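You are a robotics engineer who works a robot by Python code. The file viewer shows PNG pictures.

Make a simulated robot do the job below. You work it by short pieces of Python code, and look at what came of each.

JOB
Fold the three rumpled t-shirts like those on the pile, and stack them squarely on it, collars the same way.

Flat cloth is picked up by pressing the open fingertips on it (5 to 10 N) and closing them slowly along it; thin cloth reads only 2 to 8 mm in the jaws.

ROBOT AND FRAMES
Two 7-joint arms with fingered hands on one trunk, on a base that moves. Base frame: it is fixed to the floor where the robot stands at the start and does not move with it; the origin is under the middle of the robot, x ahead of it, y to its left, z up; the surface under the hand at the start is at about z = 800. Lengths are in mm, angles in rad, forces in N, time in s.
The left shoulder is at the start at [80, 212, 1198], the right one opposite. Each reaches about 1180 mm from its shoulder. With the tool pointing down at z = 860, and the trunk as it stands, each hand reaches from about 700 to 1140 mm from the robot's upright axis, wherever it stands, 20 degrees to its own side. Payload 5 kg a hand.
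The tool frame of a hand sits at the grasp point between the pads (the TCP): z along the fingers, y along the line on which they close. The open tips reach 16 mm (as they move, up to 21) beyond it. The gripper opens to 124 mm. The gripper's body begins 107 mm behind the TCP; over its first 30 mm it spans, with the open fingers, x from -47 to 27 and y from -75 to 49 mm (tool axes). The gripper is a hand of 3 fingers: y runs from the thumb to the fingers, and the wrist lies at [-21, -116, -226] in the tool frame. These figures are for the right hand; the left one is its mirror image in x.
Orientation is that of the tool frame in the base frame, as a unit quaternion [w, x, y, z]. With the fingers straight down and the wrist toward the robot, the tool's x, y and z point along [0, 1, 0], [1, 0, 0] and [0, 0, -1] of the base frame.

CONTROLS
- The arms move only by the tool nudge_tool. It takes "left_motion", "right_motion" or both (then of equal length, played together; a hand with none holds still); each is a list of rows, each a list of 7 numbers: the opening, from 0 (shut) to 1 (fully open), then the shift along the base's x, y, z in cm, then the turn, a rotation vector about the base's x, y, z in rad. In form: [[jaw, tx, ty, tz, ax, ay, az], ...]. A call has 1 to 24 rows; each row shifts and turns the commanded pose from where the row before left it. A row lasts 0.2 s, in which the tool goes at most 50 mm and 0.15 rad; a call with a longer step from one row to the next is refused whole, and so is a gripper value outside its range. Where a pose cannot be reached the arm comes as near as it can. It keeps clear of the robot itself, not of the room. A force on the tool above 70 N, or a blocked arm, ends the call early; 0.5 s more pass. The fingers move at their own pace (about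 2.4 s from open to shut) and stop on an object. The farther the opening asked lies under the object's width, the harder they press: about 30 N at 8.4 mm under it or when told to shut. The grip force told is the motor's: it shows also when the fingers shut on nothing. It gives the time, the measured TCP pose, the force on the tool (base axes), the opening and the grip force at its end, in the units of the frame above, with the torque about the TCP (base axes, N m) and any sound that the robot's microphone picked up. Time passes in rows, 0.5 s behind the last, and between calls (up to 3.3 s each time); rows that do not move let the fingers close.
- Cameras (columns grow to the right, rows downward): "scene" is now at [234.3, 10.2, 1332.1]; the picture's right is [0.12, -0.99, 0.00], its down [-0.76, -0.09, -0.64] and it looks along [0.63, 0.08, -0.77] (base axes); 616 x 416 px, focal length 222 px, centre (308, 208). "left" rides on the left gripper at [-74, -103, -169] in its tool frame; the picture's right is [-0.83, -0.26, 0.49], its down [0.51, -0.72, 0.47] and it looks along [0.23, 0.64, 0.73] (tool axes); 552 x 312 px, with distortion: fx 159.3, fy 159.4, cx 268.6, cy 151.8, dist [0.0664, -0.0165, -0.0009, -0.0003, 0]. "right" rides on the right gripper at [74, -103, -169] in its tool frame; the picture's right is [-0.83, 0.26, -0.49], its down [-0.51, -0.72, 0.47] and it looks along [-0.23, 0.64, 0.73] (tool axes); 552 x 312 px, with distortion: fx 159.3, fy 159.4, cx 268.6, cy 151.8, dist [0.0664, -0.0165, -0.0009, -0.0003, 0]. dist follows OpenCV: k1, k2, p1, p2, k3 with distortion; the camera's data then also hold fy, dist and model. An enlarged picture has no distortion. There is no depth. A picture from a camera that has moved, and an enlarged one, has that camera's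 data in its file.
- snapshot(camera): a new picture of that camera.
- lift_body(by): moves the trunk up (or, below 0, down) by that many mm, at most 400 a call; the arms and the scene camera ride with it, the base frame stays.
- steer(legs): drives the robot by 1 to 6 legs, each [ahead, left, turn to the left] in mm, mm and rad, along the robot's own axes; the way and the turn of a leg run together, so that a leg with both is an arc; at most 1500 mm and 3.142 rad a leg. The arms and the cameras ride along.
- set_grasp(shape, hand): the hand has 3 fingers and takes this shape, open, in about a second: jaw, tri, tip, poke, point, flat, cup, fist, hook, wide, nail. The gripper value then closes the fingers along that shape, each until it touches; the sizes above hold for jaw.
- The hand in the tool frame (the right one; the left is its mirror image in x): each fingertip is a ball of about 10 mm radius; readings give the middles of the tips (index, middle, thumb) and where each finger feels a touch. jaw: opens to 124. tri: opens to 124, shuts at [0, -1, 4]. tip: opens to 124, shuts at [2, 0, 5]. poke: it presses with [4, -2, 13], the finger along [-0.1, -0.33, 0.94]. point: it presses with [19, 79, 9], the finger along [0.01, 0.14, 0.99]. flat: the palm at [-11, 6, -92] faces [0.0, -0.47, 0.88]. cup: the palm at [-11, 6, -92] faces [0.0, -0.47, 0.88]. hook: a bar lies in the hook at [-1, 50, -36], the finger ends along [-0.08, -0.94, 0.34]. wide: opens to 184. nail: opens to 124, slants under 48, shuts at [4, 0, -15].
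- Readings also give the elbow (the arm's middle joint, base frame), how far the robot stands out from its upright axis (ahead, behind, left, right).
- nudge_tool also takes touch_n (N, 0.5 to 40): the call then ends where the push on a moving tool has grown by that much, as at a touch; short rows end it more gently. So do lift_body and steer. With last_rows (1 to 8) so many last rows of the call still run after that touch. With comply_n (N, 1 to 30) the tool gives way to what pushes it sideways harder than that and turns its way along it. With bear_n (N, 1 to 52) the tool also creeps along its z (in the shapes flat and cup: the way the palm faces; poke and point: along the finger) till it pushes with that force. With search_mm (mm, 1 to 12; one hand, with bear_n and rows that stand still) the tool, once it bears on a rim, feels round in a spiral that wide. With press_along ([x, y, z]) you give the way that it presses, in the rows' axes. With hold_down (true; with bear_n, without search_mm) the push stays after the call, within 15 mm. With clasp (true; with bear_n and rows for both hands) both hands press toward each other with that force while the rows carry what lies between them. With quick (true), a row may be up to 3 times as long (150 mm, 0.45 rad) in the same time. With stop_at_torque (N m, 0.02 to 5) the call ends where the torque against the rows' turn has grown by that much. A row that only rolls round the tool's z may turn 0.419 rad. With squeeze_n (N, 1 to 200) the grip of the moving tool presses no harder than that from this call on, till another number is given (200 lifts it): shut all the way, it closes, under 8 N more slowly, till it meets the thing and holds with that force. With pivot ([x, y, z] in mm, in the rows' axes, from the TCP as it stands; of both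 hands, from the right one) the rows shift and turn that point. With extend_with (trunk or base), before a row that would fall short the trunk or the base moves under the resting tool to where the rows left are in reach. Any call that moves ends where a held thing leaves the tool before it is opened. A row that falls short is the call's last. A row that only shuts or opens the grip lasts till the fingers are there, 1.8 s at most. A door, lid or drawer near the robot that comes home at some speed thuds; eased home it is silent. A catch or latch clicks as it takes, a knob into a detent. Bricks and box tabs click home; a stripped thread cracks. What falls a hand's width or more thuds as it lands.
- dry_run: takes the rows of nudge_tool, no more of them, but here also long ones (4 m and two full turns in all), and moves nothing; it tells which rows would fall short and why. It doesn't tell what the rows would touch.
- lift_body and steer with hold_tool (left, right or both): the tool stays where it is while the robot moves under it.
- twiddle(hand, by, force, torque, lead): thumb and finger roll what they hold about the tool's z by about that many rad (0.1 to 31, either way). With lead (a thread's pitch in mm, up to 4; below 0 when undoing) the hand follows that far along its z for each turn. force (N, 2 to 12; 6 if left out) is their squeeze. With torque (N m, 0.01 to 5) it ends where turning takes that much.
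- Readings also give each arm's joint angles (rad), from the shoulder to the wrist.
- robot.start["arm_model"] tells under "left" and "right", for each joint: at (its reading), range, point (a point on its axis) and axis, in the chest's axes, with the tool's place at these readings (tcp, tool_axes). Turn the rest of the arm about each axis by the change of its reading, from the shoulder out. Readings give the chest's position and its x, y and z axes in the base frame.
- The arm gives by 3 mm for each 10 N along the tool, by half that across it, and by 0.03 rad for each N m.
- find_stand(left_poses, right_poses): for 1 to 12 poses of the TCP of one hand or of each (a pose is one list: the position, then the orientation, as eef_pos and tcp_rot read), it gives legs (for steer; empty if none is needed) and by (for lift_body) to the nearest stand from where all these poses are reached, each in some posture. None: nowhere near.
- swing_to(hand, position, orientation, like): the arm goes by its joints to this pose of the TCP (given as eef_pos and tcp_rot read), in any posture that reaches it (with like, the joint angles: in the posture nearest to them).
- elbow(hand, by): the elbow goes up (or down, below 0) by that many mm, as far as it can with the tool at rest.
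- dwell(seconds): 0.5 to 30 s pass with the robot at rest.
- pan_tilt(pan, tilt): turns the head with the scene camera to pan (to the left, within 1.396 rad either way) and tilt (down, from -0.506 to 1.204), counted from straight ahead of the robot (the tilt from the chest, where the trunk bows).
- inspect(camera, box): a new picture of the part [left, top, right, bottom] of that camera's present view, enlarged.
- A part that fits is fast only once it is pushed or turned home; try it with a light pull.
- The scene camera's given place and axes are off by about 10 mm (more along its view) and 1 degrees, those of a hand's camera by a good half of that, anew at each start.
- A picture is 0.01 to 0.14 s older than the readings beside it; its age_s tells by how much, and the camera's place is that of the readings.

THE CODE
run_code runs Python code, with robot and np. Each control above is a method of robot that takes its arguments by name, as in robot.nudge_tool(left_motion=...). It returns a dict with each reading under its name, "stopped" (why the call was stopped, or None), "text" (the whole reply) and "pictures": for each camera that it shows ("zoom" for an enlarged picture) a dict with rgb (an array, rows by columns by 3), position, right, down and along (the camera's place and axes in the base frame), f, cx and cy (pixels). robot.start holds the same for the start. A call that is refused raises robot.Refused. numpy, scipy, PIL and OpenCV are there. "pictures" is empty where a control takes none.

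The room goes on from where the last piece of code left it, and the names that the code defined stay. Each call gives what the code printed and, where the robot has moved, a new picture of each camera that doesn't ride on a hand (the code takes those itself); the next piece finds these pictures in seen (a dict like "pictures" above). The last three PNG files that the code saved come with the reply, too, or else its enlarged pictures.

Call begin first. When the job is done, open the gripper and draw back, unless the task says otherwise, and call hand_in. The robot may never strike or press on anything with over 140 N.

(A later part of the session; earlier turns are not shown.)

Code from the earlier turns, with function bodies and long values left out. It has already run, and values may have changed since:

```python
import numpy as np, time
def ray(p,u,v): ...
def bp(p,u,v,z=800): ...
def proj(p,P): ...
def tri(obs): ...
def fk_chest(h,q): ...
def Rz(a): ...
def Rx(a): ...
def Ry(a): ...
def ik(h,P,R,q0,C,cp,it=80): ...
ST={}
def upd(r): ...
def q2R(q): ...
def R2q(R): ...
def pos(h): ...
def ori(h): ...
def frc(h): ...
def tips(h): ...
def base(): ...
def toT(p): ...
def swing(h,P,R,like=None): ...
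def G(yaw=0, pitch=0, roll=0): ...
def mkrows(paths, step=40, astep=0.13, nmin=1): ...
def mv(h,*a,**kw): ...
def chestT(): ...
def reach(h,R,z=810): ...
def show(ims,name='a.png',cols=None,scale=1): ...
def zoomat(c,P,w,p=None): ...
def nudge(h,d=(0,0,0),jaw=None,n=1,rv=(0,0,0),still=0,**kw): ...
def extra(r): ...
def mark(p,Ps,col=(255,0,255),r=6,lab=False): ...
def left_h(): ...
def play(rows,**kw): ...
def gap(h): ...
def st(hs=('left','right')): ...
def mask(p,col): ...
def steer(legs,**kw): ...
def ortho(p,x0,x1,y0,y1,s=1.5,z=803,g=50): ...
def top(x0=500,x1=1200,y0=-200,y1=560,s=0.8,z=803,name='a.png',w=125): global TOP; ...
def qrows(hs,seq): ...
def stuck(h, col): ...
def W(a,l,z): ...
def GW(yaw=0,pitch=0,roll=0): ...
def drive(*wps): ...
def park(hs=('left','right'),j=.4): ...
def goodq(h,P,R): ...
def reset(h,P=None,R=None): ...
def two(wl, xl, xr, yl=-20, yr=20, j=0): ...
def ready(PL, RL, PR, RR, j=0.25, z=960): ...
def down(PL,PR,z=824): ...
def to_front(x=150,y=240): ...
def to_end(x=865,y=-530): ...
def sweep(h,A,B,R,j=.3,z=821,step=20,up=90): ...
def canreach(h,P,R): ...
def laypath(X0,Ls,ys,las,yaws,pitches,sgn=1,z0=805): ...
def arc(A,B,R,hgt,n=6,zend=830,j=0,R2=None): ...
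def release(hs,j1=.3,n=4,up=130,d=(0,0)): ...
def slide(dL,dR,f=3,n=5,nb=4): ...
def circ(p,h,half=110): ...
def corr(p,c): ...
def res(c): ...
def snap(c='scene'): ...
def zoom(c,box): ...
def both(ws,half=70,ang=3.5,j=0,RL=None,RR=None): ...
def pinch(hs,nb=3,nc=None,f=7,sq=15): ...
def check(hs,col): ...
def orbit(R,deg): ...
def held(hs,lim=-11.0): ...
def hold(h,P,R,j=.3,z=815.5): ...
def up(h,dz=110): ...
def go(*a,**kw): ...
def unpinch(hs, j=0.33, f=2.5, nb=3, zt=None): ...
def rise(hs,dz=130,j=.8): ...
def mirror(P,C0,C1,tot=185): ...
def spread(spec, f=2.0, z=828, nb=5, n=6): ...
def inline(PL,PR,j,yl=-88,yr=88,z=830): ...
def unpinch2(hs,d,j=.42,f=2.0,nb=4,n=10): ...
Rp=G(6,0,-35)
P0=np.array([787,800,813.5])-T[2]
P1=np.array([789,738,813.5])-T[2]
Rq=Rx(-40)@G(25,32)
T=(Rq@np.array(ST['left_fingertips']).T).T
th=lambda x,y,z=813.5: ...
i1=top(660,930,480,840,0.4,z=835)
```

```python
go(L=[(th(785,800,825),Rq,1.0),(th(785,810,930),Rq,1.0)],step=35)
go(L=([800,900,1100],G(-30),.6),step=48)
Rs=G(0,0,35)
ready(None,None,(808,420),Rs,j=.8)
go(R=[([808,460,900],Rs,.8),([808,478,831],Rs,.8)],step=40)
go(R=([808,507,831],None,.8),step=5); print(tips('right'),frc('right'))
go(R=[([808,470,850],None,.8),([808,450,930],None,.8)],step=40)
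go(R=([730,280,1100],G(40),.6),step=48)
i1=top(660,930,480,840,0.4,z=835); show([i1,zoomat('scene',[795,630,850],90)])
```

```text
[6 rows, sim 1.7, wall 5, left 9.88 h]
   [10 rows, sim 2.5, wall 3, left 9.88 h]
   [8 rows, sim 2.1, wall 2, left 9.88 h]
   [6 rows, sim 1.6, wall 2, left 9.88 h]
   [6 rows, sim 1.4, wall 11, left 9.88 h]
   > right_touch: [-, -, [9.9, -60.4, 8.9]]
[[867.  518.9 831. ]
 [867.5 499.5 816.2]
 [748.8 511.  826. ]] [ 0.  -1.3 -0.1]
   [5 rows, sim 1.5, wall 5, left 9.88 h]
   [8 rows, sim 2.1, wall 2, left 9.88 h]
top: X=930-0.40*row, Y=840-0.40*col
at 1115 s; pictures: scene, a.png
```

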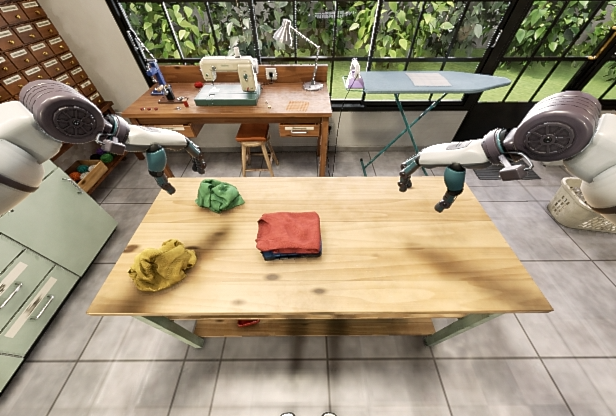

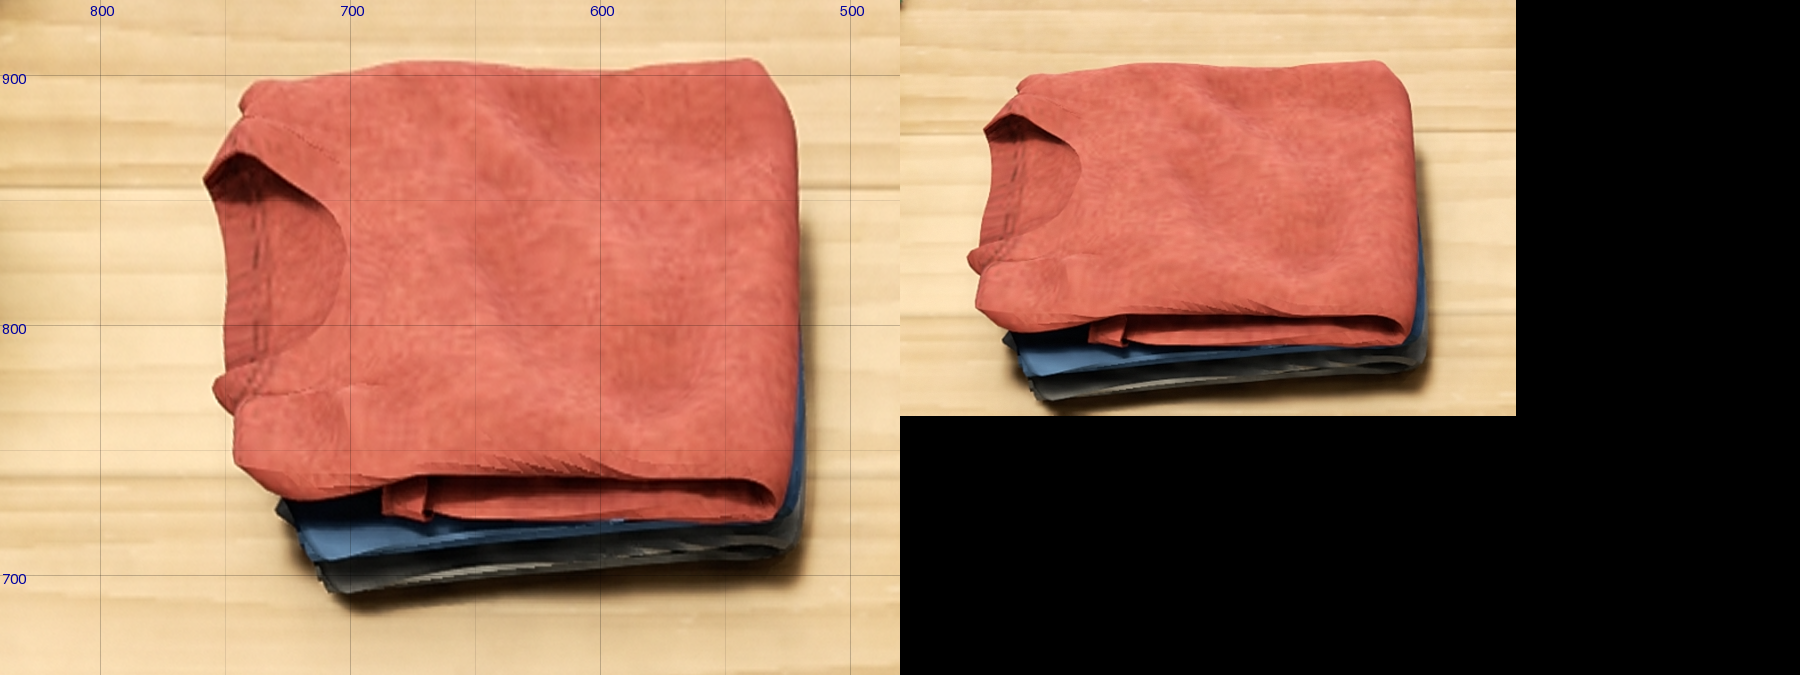

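```python
zA=zoomat('scene',[795,630,850],90)
go(L=(W(600,380,1150),GW(-40),.3),R=(W(600,-380,1150),GW(40),.3),step=48)
drive((150,1000,0))
zB=zoomat('scene',[795,630,850],90)
top(560,1170,780,1280,0.55,z=830); show([zA,zB],'b.png')
```

```text
[3 rows, sim 1.1, wall 2, left 9.87 h]
   [steer sim 4.7 wall 4] [ 145.7 1001.     0.5]
top: X=1170-0.55*row, Y=1280-0.55*col
at 1121 s; pictures: scene, a.png, b.png
```

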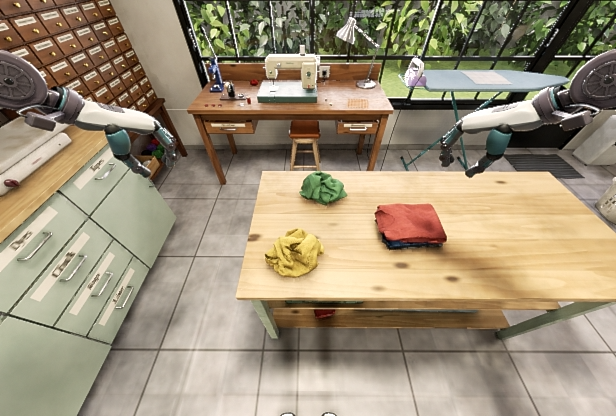

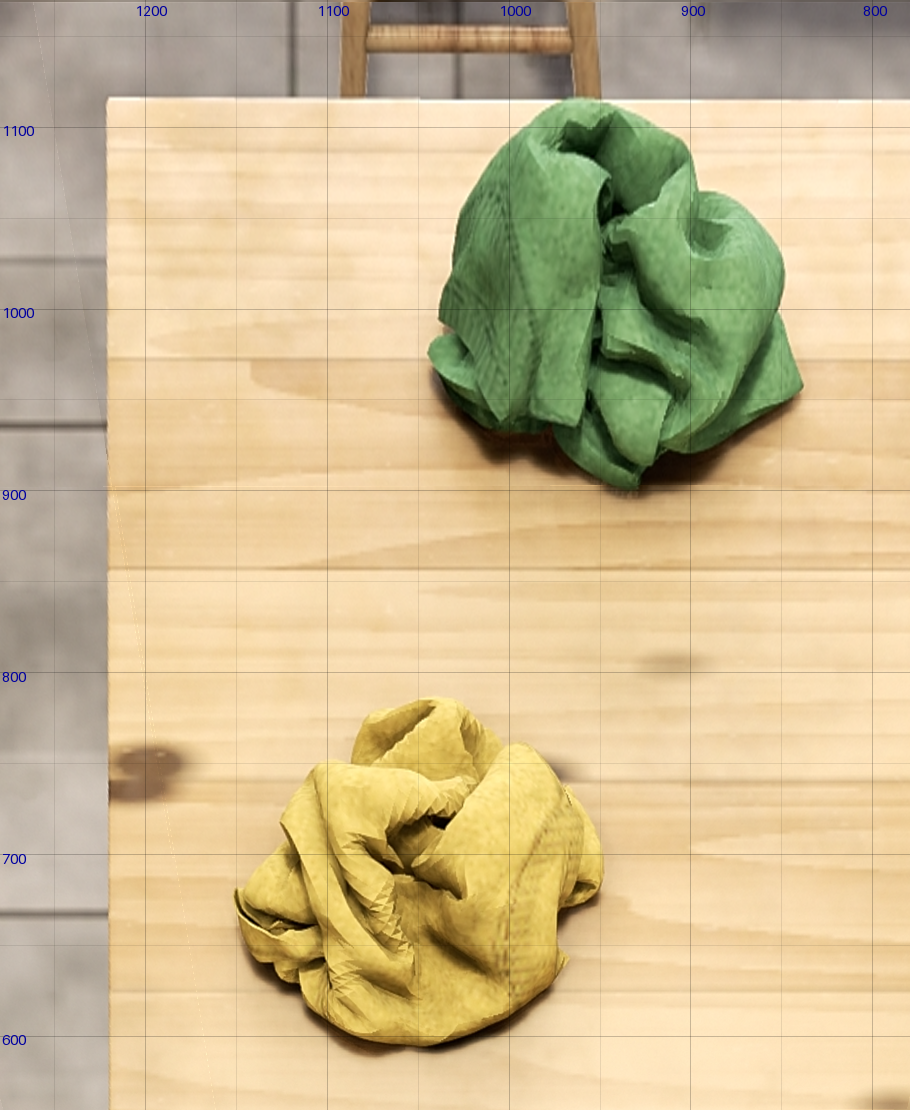

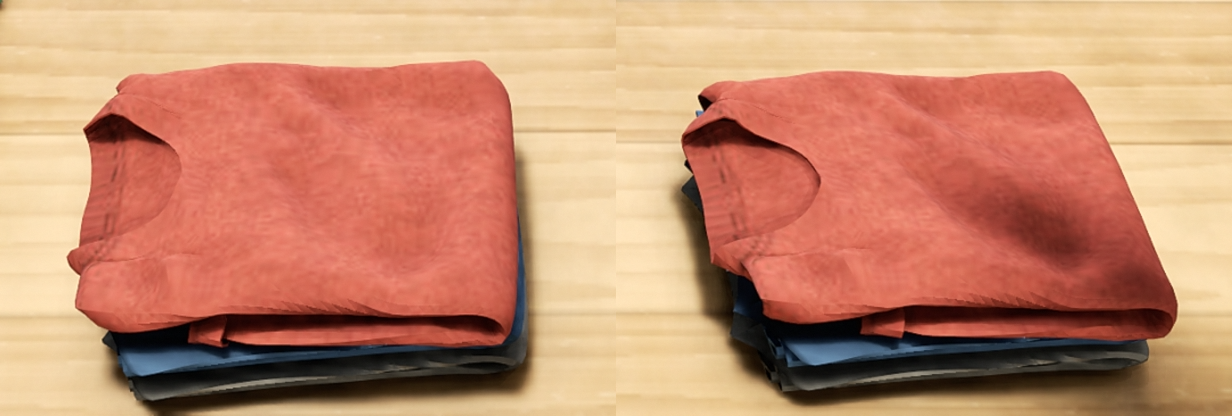

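```python
print(tri([(zA,84,127),(zB,682-616,137)]),tri([(zA,480,62),(zB,1058-616,73)]),tri([(zA,490,318),(zB,1163-616,312)]),tri([(zA,76,305),(zB,762-616,300)]))
ready((700,1290),G(-35,10),(720,850),G(35,10),j=.1)
go(L=([700,1270,920],G(-35,10),.1),R=([730,860,960],G(40,10),.1),step=48)
a=zoomat('left',[680,1080,830],220); b=zoomat('right',[680,1020,830],200); show([a,b],scale=1.4)
```

```text
(array([842.6, 752.7, 854.9]), [1.8, 1.8]) (array([875.4, 539.1, 870.3]), [0.4, 0.4]) (array([721.1, 537.9, 862.5]), [0.1, 0.1]) (array([726. , 737.4, 866.6]), [1.2, 1.2])
   [6 rows, sim 1.8, wall 3, left 9.86 h]
   [3 rows, sim 1.3, wall 2, left 9.86 h]
at 1124 s; pictures: scene, a.png
```

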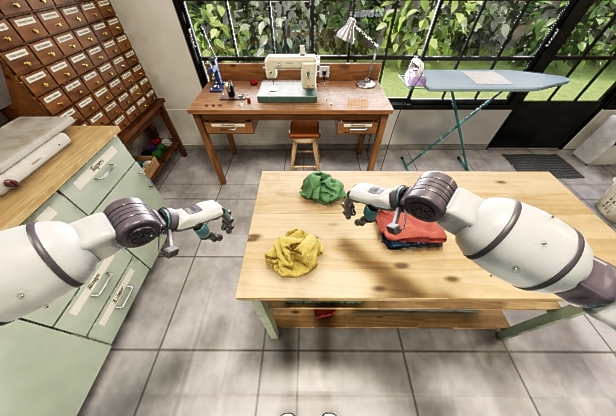

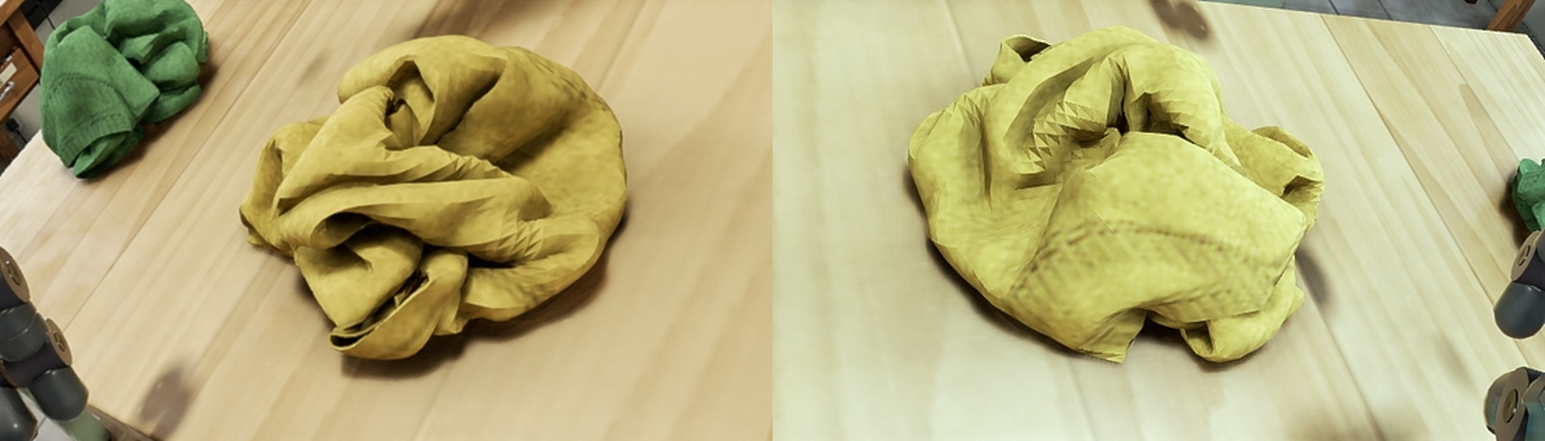

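```python
def tri_top(P,z,other,u,v):
    o=TOP[0]['position']; d=np.array([P[0],P[1],z])-o; d/=np.linalg.norm(d); o2,d2=ray(other,u,v)
    t=np.linalg.lstsq(np.stack([d,-d2],1),o2-o,rcond=None)[0]; X1=o+t[0]*d; X2=o2+t[1]*d2; return X1,round(float(np.linalg.norm(X1-X2)),1)
print(tri_top((682,1150),830,a,333/1.4,340/1.4), tri_top((632,1120),830,a,455/1.4,332/1.4))
go(R=(W(600,-380,1150),GW(40),.3),L=([670,1150,960],G(-50),.3),step=48)
down((668,1136),None,z=826); pinch('left',f=7,sq=15)
go(L=([672,1125,900],None,0),step=40); st(['left'])
if held(['left']):
    go(L=([760,1050,1400],G(-25,15),0),step=48)
    play(qrows(['left'],[(0,0,-100),(0,0,0),(0,0,100),(0,0,0),(0,0,-100),(0,0,0),(0,0,100),(0,0,0),(0,0,0)]),quick=True); st(['left'])
p=snap(); show([zoomat('scene',pos('left')-[0,0,260],280,p),snap('right')])
```

```text
(array([ 686.4, 1151.8,  822.3]), 3.1) (array([ 642.8, 1124. ,  808. ]), 1.1)
   [7 rows, sim 1.9, wall 2, left 9.85 h]
   [2 rows, sim 0.9, wall 5, left 9.85 h]
   [2 rows, sim 0.9, wall 18, left 9.84 h]
   [14 rows, sim 3.7, wall 156, left 9.80 h]
L [ 668.5 1136.1  824.7] yaw -50 z [0.0, -0.01, -1.0] F [ 1.7 -0.4  6.5] w 0.2 gap -6.9 g 14.7 elbz 1089.1 q [0.6, 0.9, -0.9, 2.0, 0.9, -0.9, 0.1]
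   [2 rows, sim 0.9, wall 17, left 9.79 h]
L [ 671.3 1126.8  896.3] yaw -50 z [0.0, -0.01, -1.0] F [ 0.6 -0.5 -0.9] w 0.2 gap -6.9 g 15.0 elbz 1106.3 q [0.7, 0.9, -0.9, 2.1, 0.9, -1.0, 0.1]
   [11 rows, sim 3.2, wall 61, left 9.78 h]
   [9 rows, sim 2.2, wall 20, left 9.77 h]
L [ 762.2 1048.8 1401.3] yaw -25 z [0.23, -0.11, -0.97] F [ 0.6 -0.6 -0.1] w 0.2 gap -6.9 g 15.2 elbz 1286.7 q [1.5, 0.6, -0.7, 2.1, 1.0, -1.7, 0.7]
at 1137 s; pictures: scene, a.png
```

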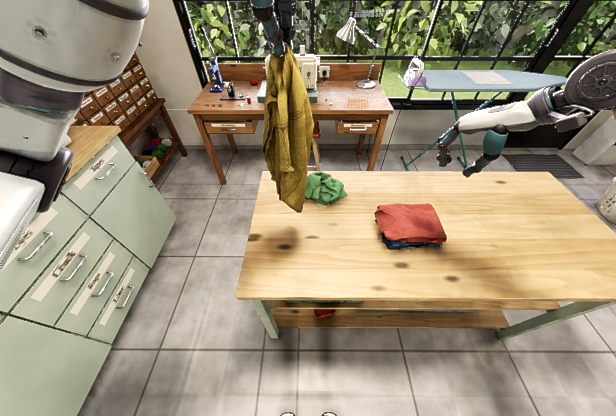

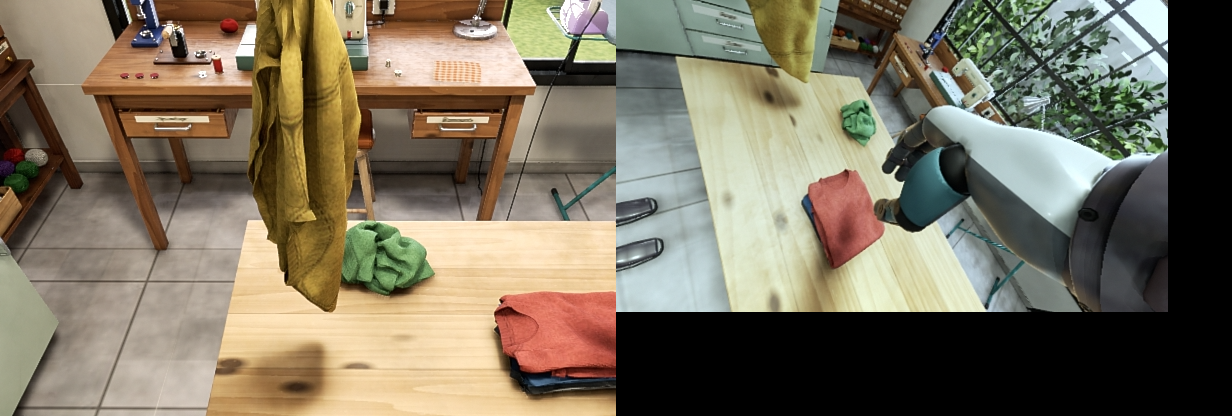

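```python
go(L=([790,1030,1420],G(-25,15),0),step=48)
steer([[0,-850,0]])
go(R=([800,-140,1230],G(50,25),.3),step=48); st()
P=pos('left'); p=snap(); show([zoomat('scene',P-[0,0,120],150,p),zoomat('scene',P-[0,0,340],150,p),zoomat('right',P-[0,0,250],330),snap('left')],cols=2)
```

```text
[1 rows, sim 3.0, wall 17, left 9.76 h]
   [steer sim 7.7 wall 45] [151.6 150.3   0.3]
   [4 rows, sim 1.4, wall 9, left 9.75 h]
L [ 796.4  179.5 1419.9] yaw -25 z [0.23, -0.11, -0.97] F [ 0.3 -0.1 -1.4] w 0.2 gap -6.9 g 14.8 elbz 1299.6 q [1.5, 0.5, -0.7, 2.0, 1.0, -1.7, 0.7]
R [ 799.6 -138.8 1229. ] yaw 50 z [0.27, 0.32, -0.91] F [0.4 0.4 0.9] w 36.8 gap 37.1 g 0.1 elbz 1244.6 q [0.9, 1.2, -0.5, 2.0, 1.7, -0.9, -0.4]
at 1150 s; pictures: scene, a.png
```

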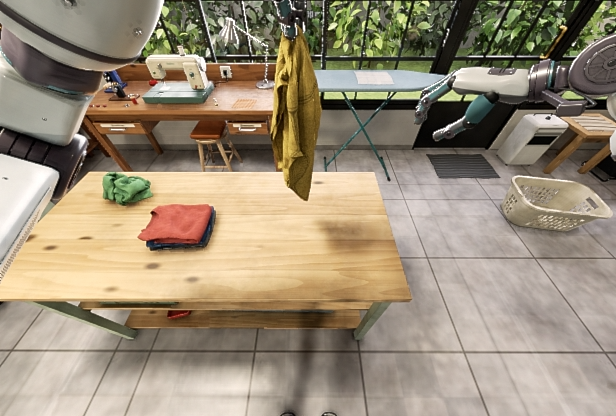

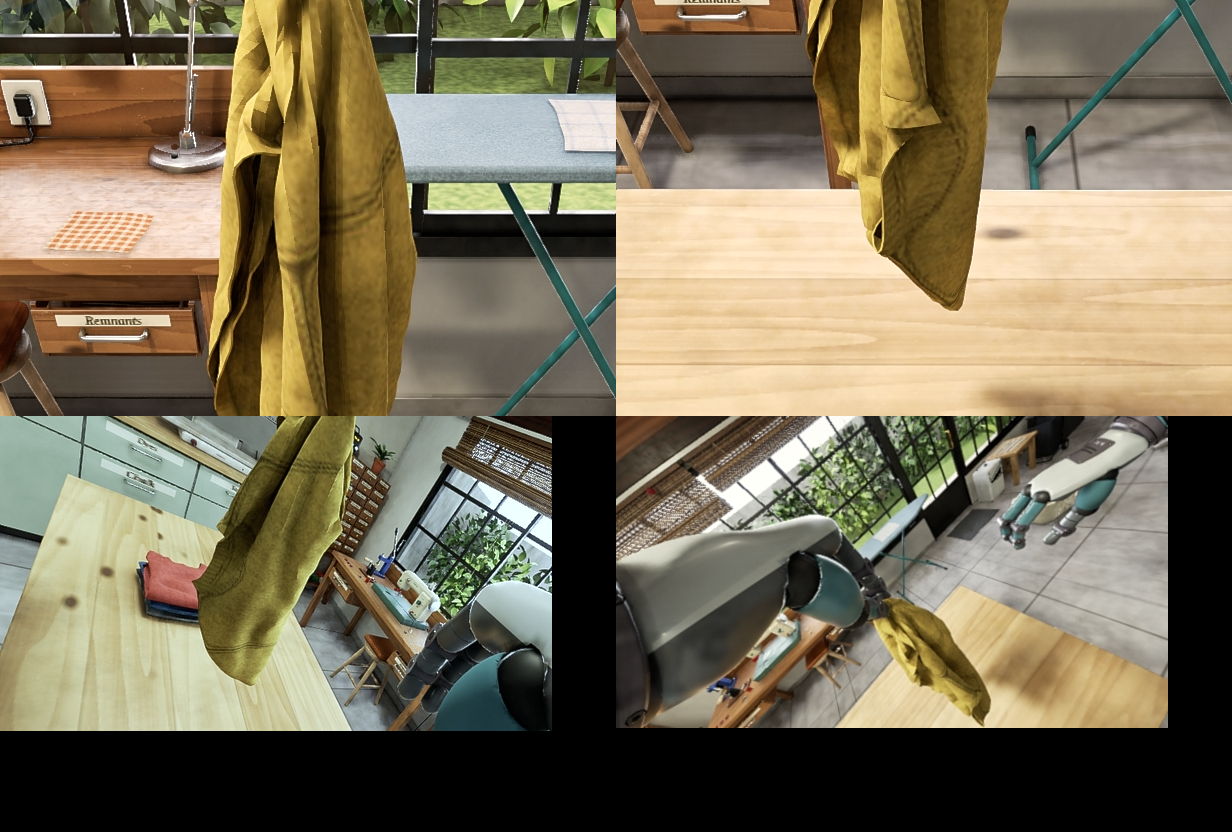

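```python
def clear(hs,col):
    kw={}
    for h in hs:
        sg=1 if h=='left' else -1; kw['L' if h=='left' else 'R']=(W(600,380*sg,1120),GW(-35*sg),.8)
    go(step=48,**kw); return check(hs,col)
go(R=(W(600,-400,1150),GW(40),.3),step=48)
go(L=[([680,200,1290],G(-25,12),0),([700,200,1190],G(-20,10),0),([860,200,990],G(-10),0),([1060,200,850],G(-10),0)],step=45); st(['left'])
release(['left'],j1=.5,n=5)
go(L=([900,420,1100],G(-25),.8),step=48)
if check(['left'],'yellow') and clear(['left'],'yellow'): top(z=815)
```

```text
[4 rows, sim 1.8, wall 11, left 9.74 h]
   [19 rows, sim 4.2, wall 63, left 9.72 h]
L [1059.1  201.3  847.6] yaw -10 z [-0.01, 0.0, -1.0] F [-0.1 -0.1  1.1] w 0.2 gap -6.9 g 14.4 elbz 1112.4 q [1.2, 0.3, -1.0, 1.0, 0.6, -1.0, 0.5]
   [11 rows, sim 5.1, wall 24, left 9.71 h]
   [7 rows, sim 1.9, wall 2, left 9.71 h]
   [4 rows, sim 1.4, wall 1, left 9.71 h]
top: X=1200-0.80*row, Y=560-0.80*col
at 1164 s; pictures: scene, a.png
```

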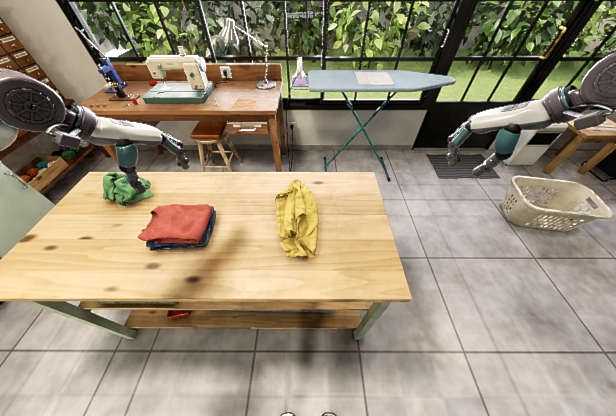

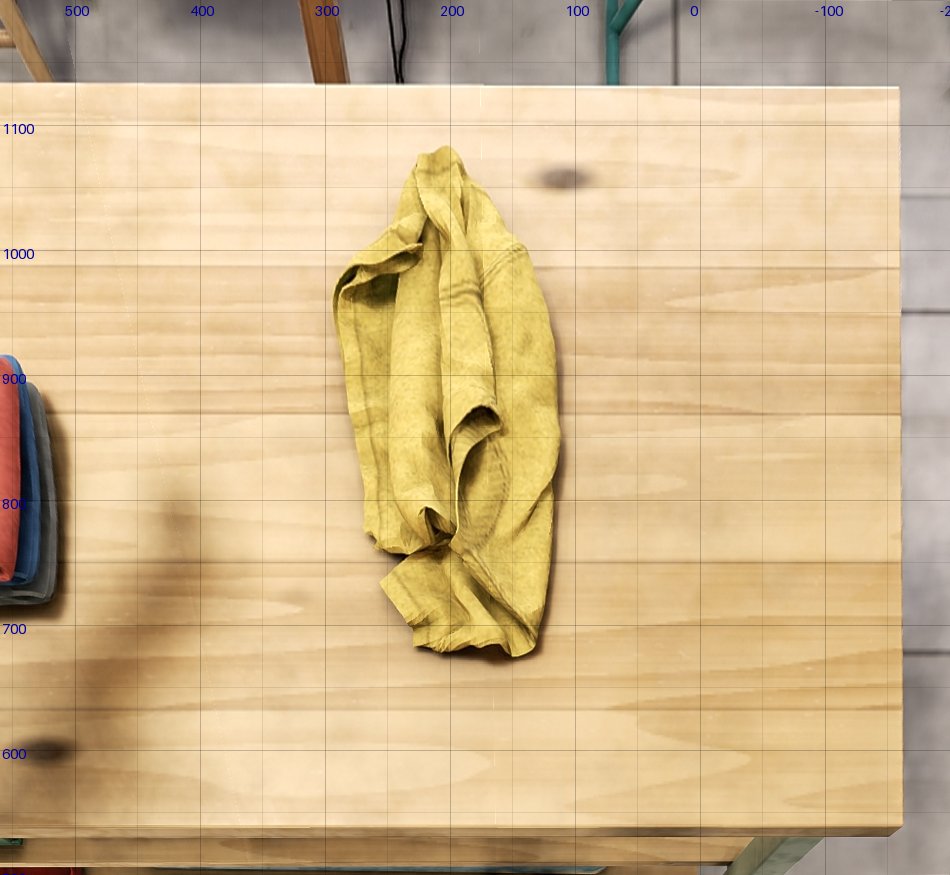

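```python
TOP1=TOP
to_end(850,-530)
top(620,1130,50,350,0.45,z=815)
ready((640,60),GW(-30,10),(1080,60),GW(30,10),j=.1)
go(L=([600,110,900],GW(-35,15),.1),R=([1120,140,920],GW(40,15),.1),step=48)
a=zoomat('left',[700,190,820],200); b=zoomat('right',[1000,200,830],200); show([a,b],'b.png',scale=1.4)
```

```text
[steer sim 11.2 wall 12] [ 168.2 -630.4   90.1]
   [steer sim 6.5 wall 5] [ 845.1 -623.4   89.7]
   [steer sim 2.1 wall 2] [ 856.3 -531.2   90.1]
top: X=1130-0.45*row, Y=350-0.45*col
   [5 rows, sim 2.2, wall 3, left 9.70 h]
   [4 rows, sim 2.0, wall 2, left 9.70 h]
at 1188 s; pictures: scene, a.png, b.png
```

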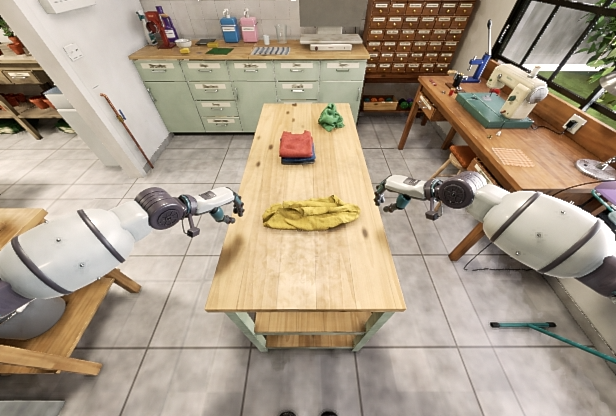

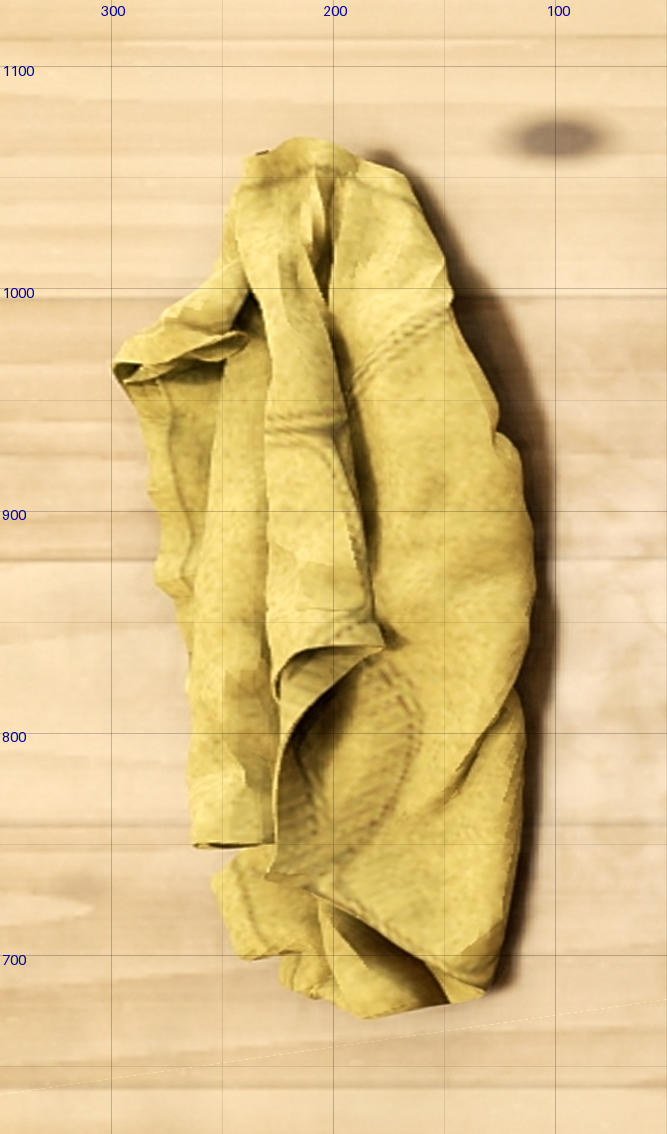

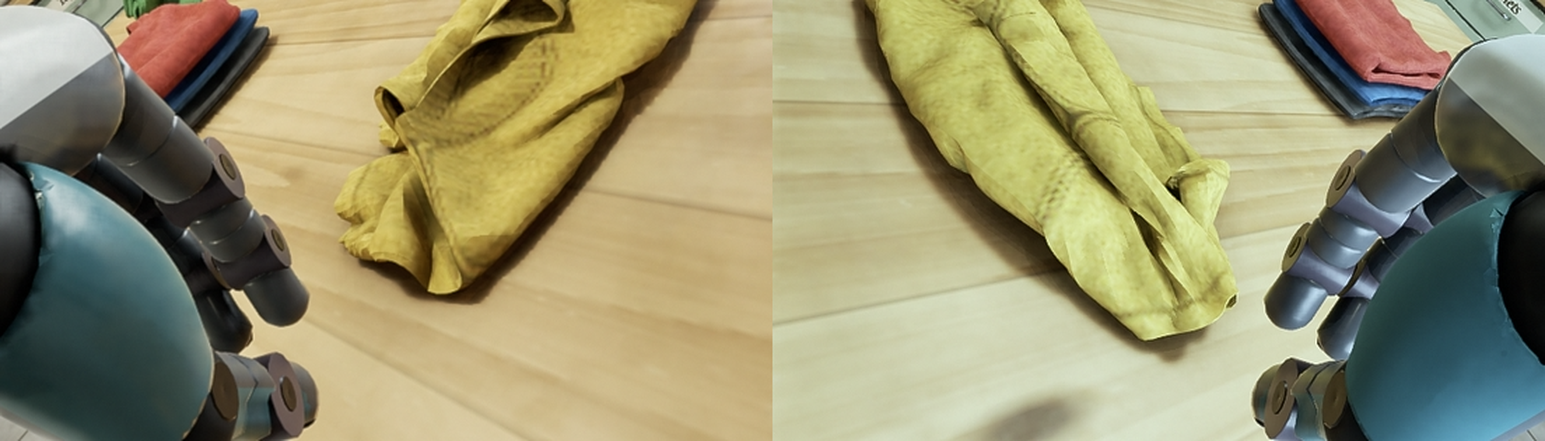

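```python
go(L=([600,110,1050],GW(-25),.3),R=([1100,140,1050],GW(25),.35),step=48)
PL,PR=(698,148),(936,186)
ready(PL,GW(-25),PR,GW(8),j=.33)
go(L=([698,148,880],None,.3),R=([936,186,890],None,.36),step=48)
go(L=([698,148,824],None,.3),R=([936,186,836],None,.36),step=28)
pinch('left',f=7,sq=15)
play({'right':[[0.0,0,0,0,0,0,0]]*10},squeeze_n=15); st(['right'])
go(L=([698,150,900],None,0),R=([938,175,915],None,0),step=40); st()
if held(['left','right']):
    go(L=([728,230,1310],GW(-15,15),0),R=([982,230,1310],GW(15,15),0),step=48)
    play(qrows(['left','right'],[(0,0,80),(0,0,0),(0,0,-80),(0,0,0),(0,0,80),(0,0,0),(0,0,-80),(0,0,0),(0,0,0)]),quick=True); st()
p=snap(); show([zoomat('scene',[855,230,1110],240,p),snap('left')])
```

```text
[4 rows, sim 1.4, wall 1, left 9.69 h]
   [4 rows, sim 2.0, wall 2, left 9.69 h]
   [4 rows, sim 2.0, wall 2, left 9.69 h]
   [3 rows, sim 1.4, wall 6, left 9.69 h]
   [14 rows, sim 3.7, wall 32, left 9.68 h]
L [697.5 150.2 817.7] yaw 65 z [0.0, 0.0, -1.0] F [-0.7 -0.5  7.9] w 0.0 gap -5.1 g 15.2 elbz 1075.1 q [0.8, 0.7, -1.0, 1.7, 0.7, -0.9, 0.4]
   [10 rows, sim 3.0, wall 28, left 9.67 h]
R [935.2 185.2 837.5] yaw 98 z [0.01, -0.01, -1.0] F [-0.  -0.2  0.3] w 0.1 gap -5.1 g 14.9 elbz 1058.9 q [0.9, 0.6, -1.0, 1.7, 0.4, -1.2, 0.8]
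   [3 rows, sim 1.1, wall 13, left 9.67 h]
L [698.3 146.7 896.3] yaw 65 z [0.0, 0.0, -1.0] F [ 0.  -0.4 -0.5] w 0.0 gap -6.9 g 14.8 elbz 1098.6 q [0.9, 0.8, -0.9, 1.8, 0.7, -1.1, 0.4]
R [937.9 176.2 913.4] yaw 98 z [0.0, -0.0, -1.0] F [ 0.  -0.4  0.4] w 0.1 gap -5.1 g 15.1 elbz 1080.3 q [0.9, 0.6, -1.0, 1.8, 0.5, -1.3, 0.8]
   [9 rows, sim 2.3, wall 25, left 9.66 h]
   [9 rows, sim 3.0, wall 33, left 9.65 h]
L [ 728.3  231.1 1309. ] yaw 75 z [0.07, 0.25, -0.97] F [-0.1 -0.1  0.5] w 0.0 gap -6.9 g 15.1 elbz 1240.5 q [1.4, 0.7, -0.7, 1.9, 0.8, -1.5, 0.6]
R [ 984.2  228.8 1310.9] yaw 105 z [-0.07, 0.25, -0.97] F [0.  0.6 0.2] w 0.1 gap -5.1 g 14.9 elbz 1237.5 q [1.4, 0.7, -0.7, 1.9, 0.8, -1.5, 0.6]
at 1208 s; pictures: scene, a.png
```

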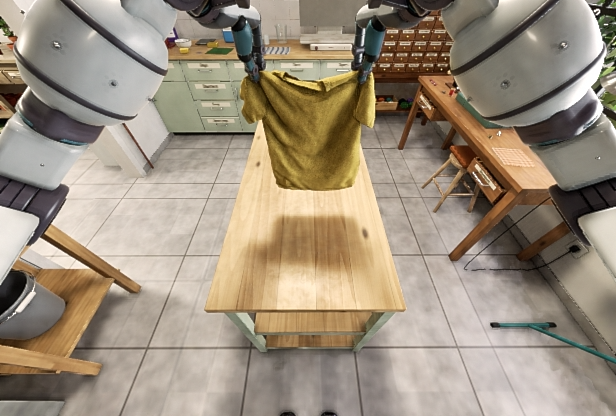

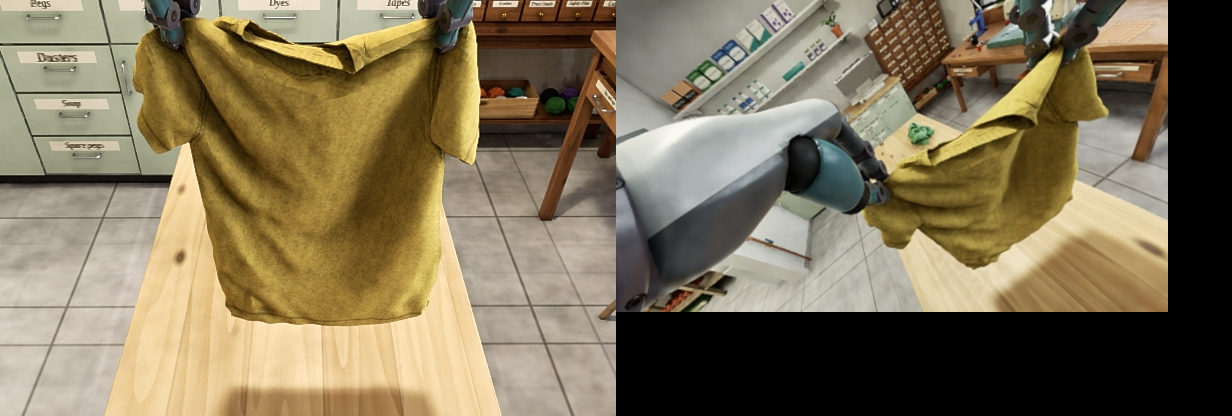

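```python
L,R=two([(430,1260),(425,1170),(340,1040),(200,920),(70,848),(35,830)],720,990,-15,15)
go(L=L,R=R,step=45); st()
release(['left','right'],j1=.35)
go(L=([520,60,1080],GW(-20),.8),R=([1200,60,1080],GW(20),.8),step=48)
if check(['left','right'],'yellow'): top(z=808)
```

```text
[22 rows, sim 7.9, wall 84, left 9.62 h]
L [720.8  36.  831.1] yaw 75 z [-0.0, -0.01, -1.0] F [ 0.7 -0.2 -0.7] w 0.0 gap -6.9 g 15.0 elbz 1065.9 q [0.7, 0.8, -1.0, 2.1, 0.4, -1.1, 0.8]
R [990.3  35.1 831.5] yaw 105 z [0.0, -0.0, -1.0] F [-0.9  0.3 -0.4] w 0.1 gap -5.1 g 15.0 elbz 1064.9 q [0.7, 0.8, -1.0, 2.1, 0.4, -1.1, 0.8]
   [10 rows, sim 5.0, wall 23, left 9.61 h]
   [6 rows, sim 1.7, wall 2, left 9.61 h]
top: X=1200-0.80*row, Y=560-0.80*col
at 1222 s; pictures: scene, a.png
```

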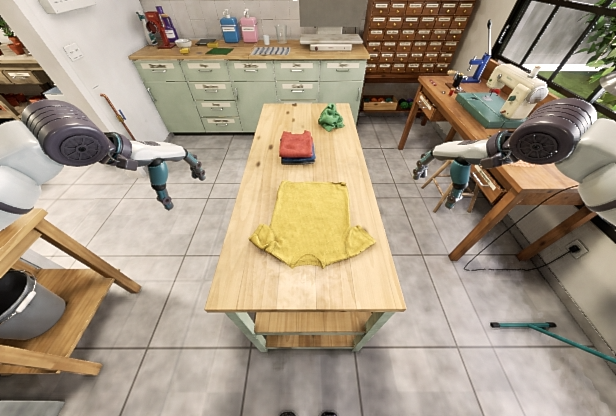

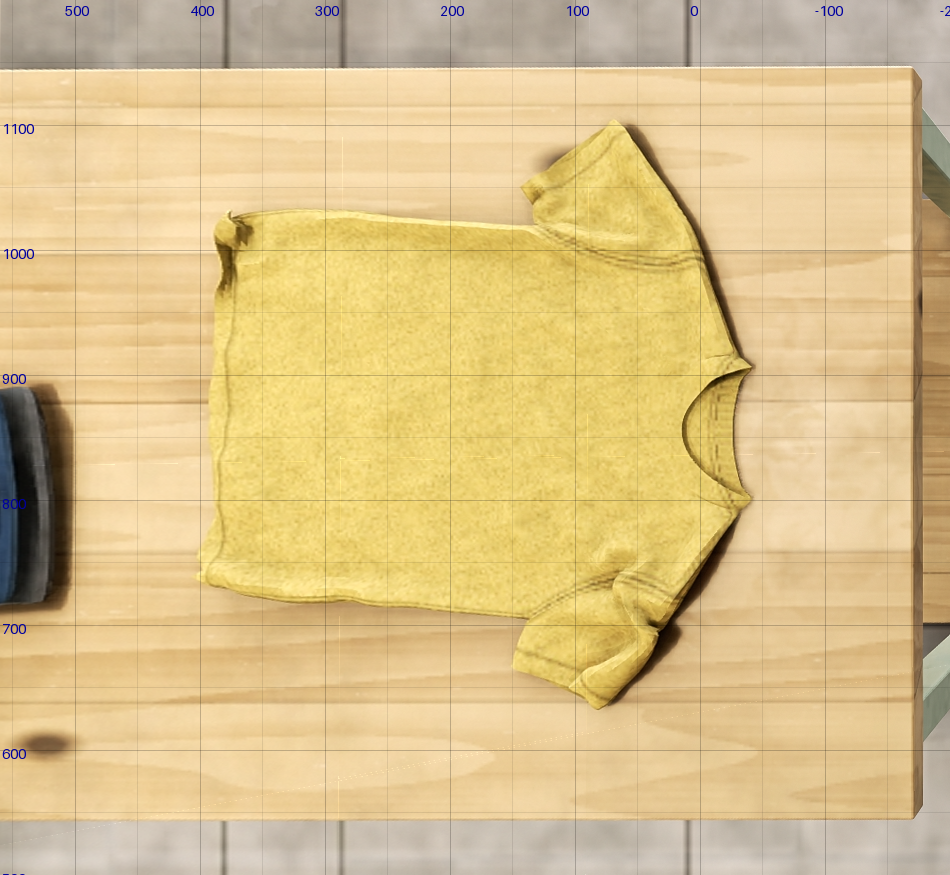

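```python
go(L=(W(600,380,1100),GW(-40),.2),R=(W(600,-380,1100),GW(40),.2),step=48)
to_front(85,240)
top(580,1140,-80,460,0.6,z=806)
```

```text
[3 rows, sim 1.1, wall 1, left 9.60 h]
   [steer sim 1.7 wall 2] [ 864.7 -620.9   90.1]
   [steer sim 10.4 wall 7] [ 167.9 -612.8    0.3]
   [steer sim 8.3 wall 6] [ 79.2 233.5   0.5]
top: X=1140-0.60*row, Y=460-0.60*col
at 1244 s; pictures: scene, a.png
```

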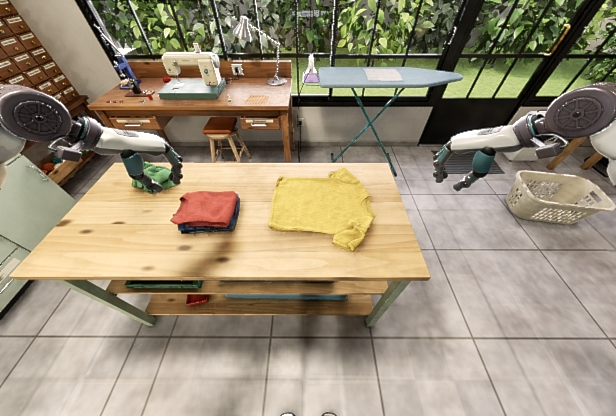

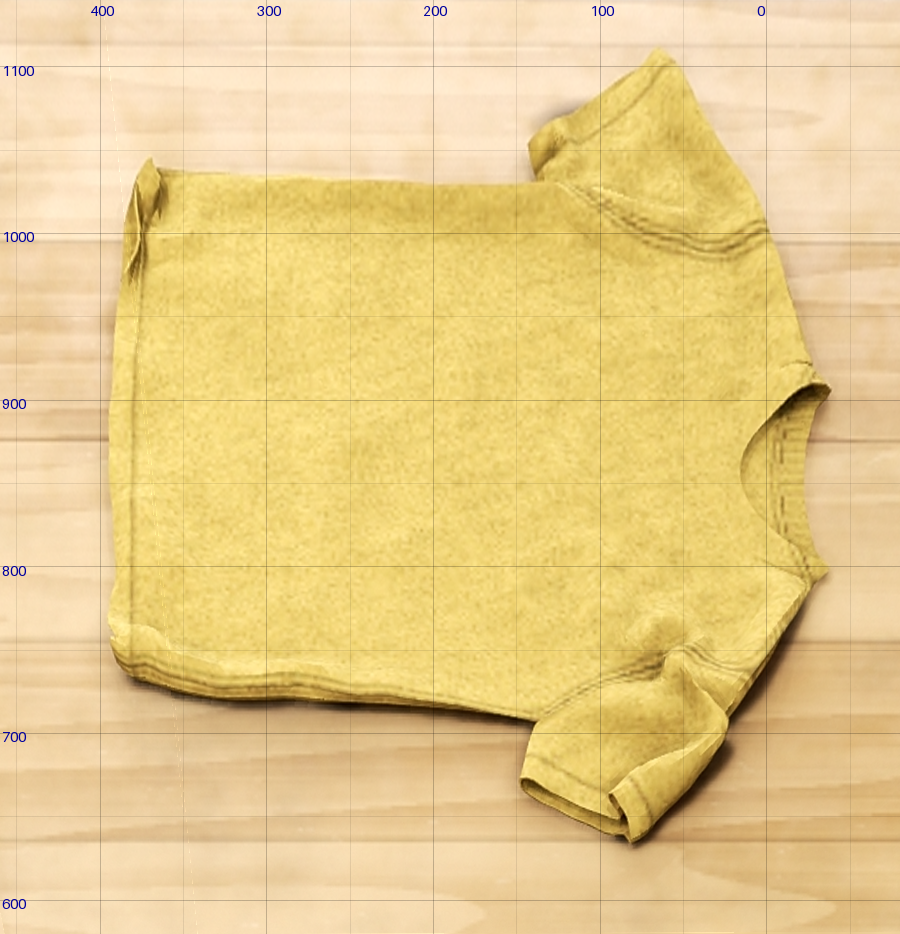

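```python
PL,PR=(748,373),(656,84)
ready(PL,G(-25,2),PR,G(25,2),j=.22); down(PL,PR); pinch(['left','right'],f=8,sq=13)
go(L=[([750,373,870],None,0)],R=[([675,84,890],None,0)],step=40); st()
if held(['left','right']):
    go(L=[([790,400,1020],G(-25,10),0),([700,424,1215],G(-25,15),0)],R=[([770,105,1100],G(25,10),0),([700,122,1298],G(25,15),0)],step=48); st()
p=snap(); show([zoomat('scene',[700,260,1060],300,p),snap('left')])
```

```text
[6 rows, sim 2.3, wall 2, left 9.59 h]
   [4 rows, sim 2.0, wall 2, left 9.59 h]
   [2 rows, sim 1.0, wall 5, left 9.59 h]
   [11 rows, sim 2.9, wall 29, left 9.58 h]
   > left_touch: [-, -, [-4.4, -18.5, 17.5]]
   > right_touch: [-, -, [3.8, -17.5, 17.5]]
L [748.5 371.6 817.7] yaw -25 z [0.03, -0.01, -1.0] F [ 0.3 -1.1  7.4] w 0.0 gap -2.5 g 12.9 elbz 1062.2 q [0.8, 0.7, -1.0, 1.8, 0.6, -0.9, 0.5]
R [656.3  85.4 817.4] yaw 25 z [0.03, 0.02, -1.0] F [-0.7  1.   7.8] w 0.1 gap -5.3 g 13.0 elbz 1070.3 q [0.6, 0.9, -0.9, 2.0, 0.5, -1.0, 0.6]
   [2 rows, sim 1.6, wall 28, left 9.57 h]
L [750.2 374.3 867. ] yaw -25 z [0.03, -0.01, -1.0] F [-0.5 -1.1  0.1] w 0.0 gap -1.3 g 13.4 elbz 1076.3 q [0.8, 0.8, -0.9, 1.8, 0.6, -1.0, 0.5]
R [675.3  82.7 886. ] yaw 25 z [0.03, 0.01, -1.0] F [-0.3  0.7 -0.5] w 0.1 gap -5.2 g 12.5 elbz 1088.4 q [0.7, 0.9, -0.9, 2.1, 0.6, -1.1, 0.6]
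   [10 rows, sim 3.2, wall 30, left 9.56 h]
L [ 698.2  423.3 1215.4] yaw -25 z [0.23, -0.11, -0.97] F [-0.2  0.3  0.5] w 0.0 gap -1.3 g 13.2 elbz 1215.3 q [1.1, 1.0, -0.7, 2.2, 1.0, -1.3, 0.6]
R [ 700.1  123.  1298.4] yaw 25 z [0.24, 0.11, -0.97] F [ 0.3 -0.1  0.2] w 0.1 gap -4.6 g 13.2 elbz 1225.6 q [1.3, 0.8, -0.7, 2.2, 1.0, -1.5, 0.7]
at 1257 s; pictures: scene, a.png
```

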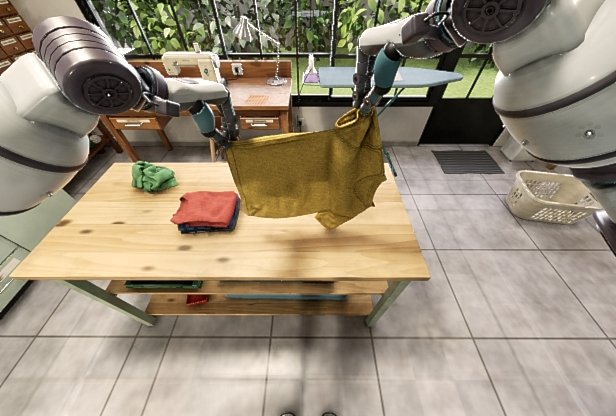

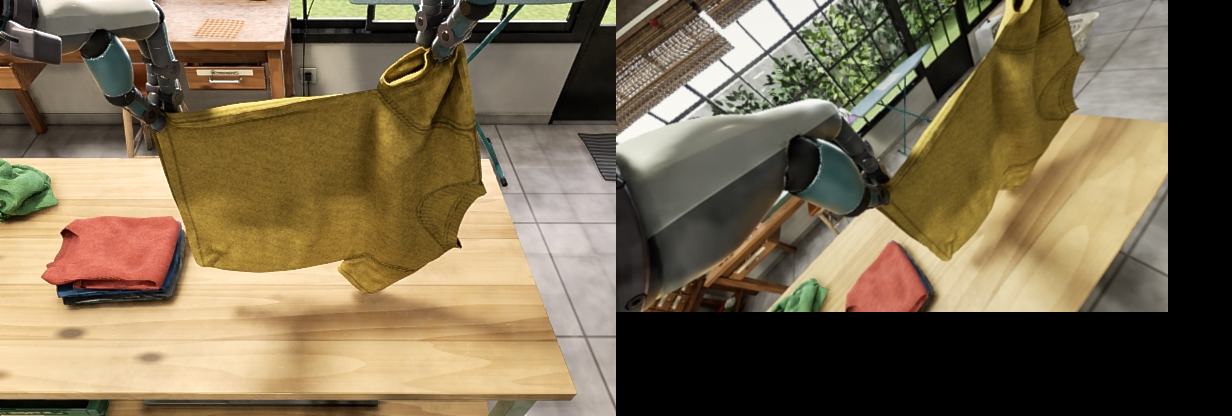

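```python
L,R=laypath(580,(360,440),(424,123),[(-10,1),(30,5),(130,12),(240,22),(305,42),(348,68)],(-27,27),(10,10,5,0,0,0))
L.append(([938,424,827],G(-20),0)); R.append(([1026,125,827],G(18),0))
go(L=L,R=R,step=42); st()
top(540,1140,-80,520,0.65,z=806)
```

```text
[21 rows, sim 7.7, wall 63, left 9.54 h]
L [938.8 425.1 825. ] yaw -20 z [0.01, -0.01, -1.0] F [-0.6 -0.2 -1.4] w 0.0 gap -3.1 g 13.4 elbz 1096.4 q [1.0, 0.5, -0.9, 1.2, 0.8, -0.9, 0.1]
R [1024.9  125.4  827.3] yaw 18 z [0.0, 0.0, -1.0] F [-1.   1.4  0.1] w 0.1 gap -4.8 g 13.4 elbz 1121.3 q [1.2, 0.2, -0.9, 0.8, 0.8, -0.8, 0.1]
top: X=1140-0.65*row, Y=520-0.65*col
at 1265 s; pictures: scene, a.png
```

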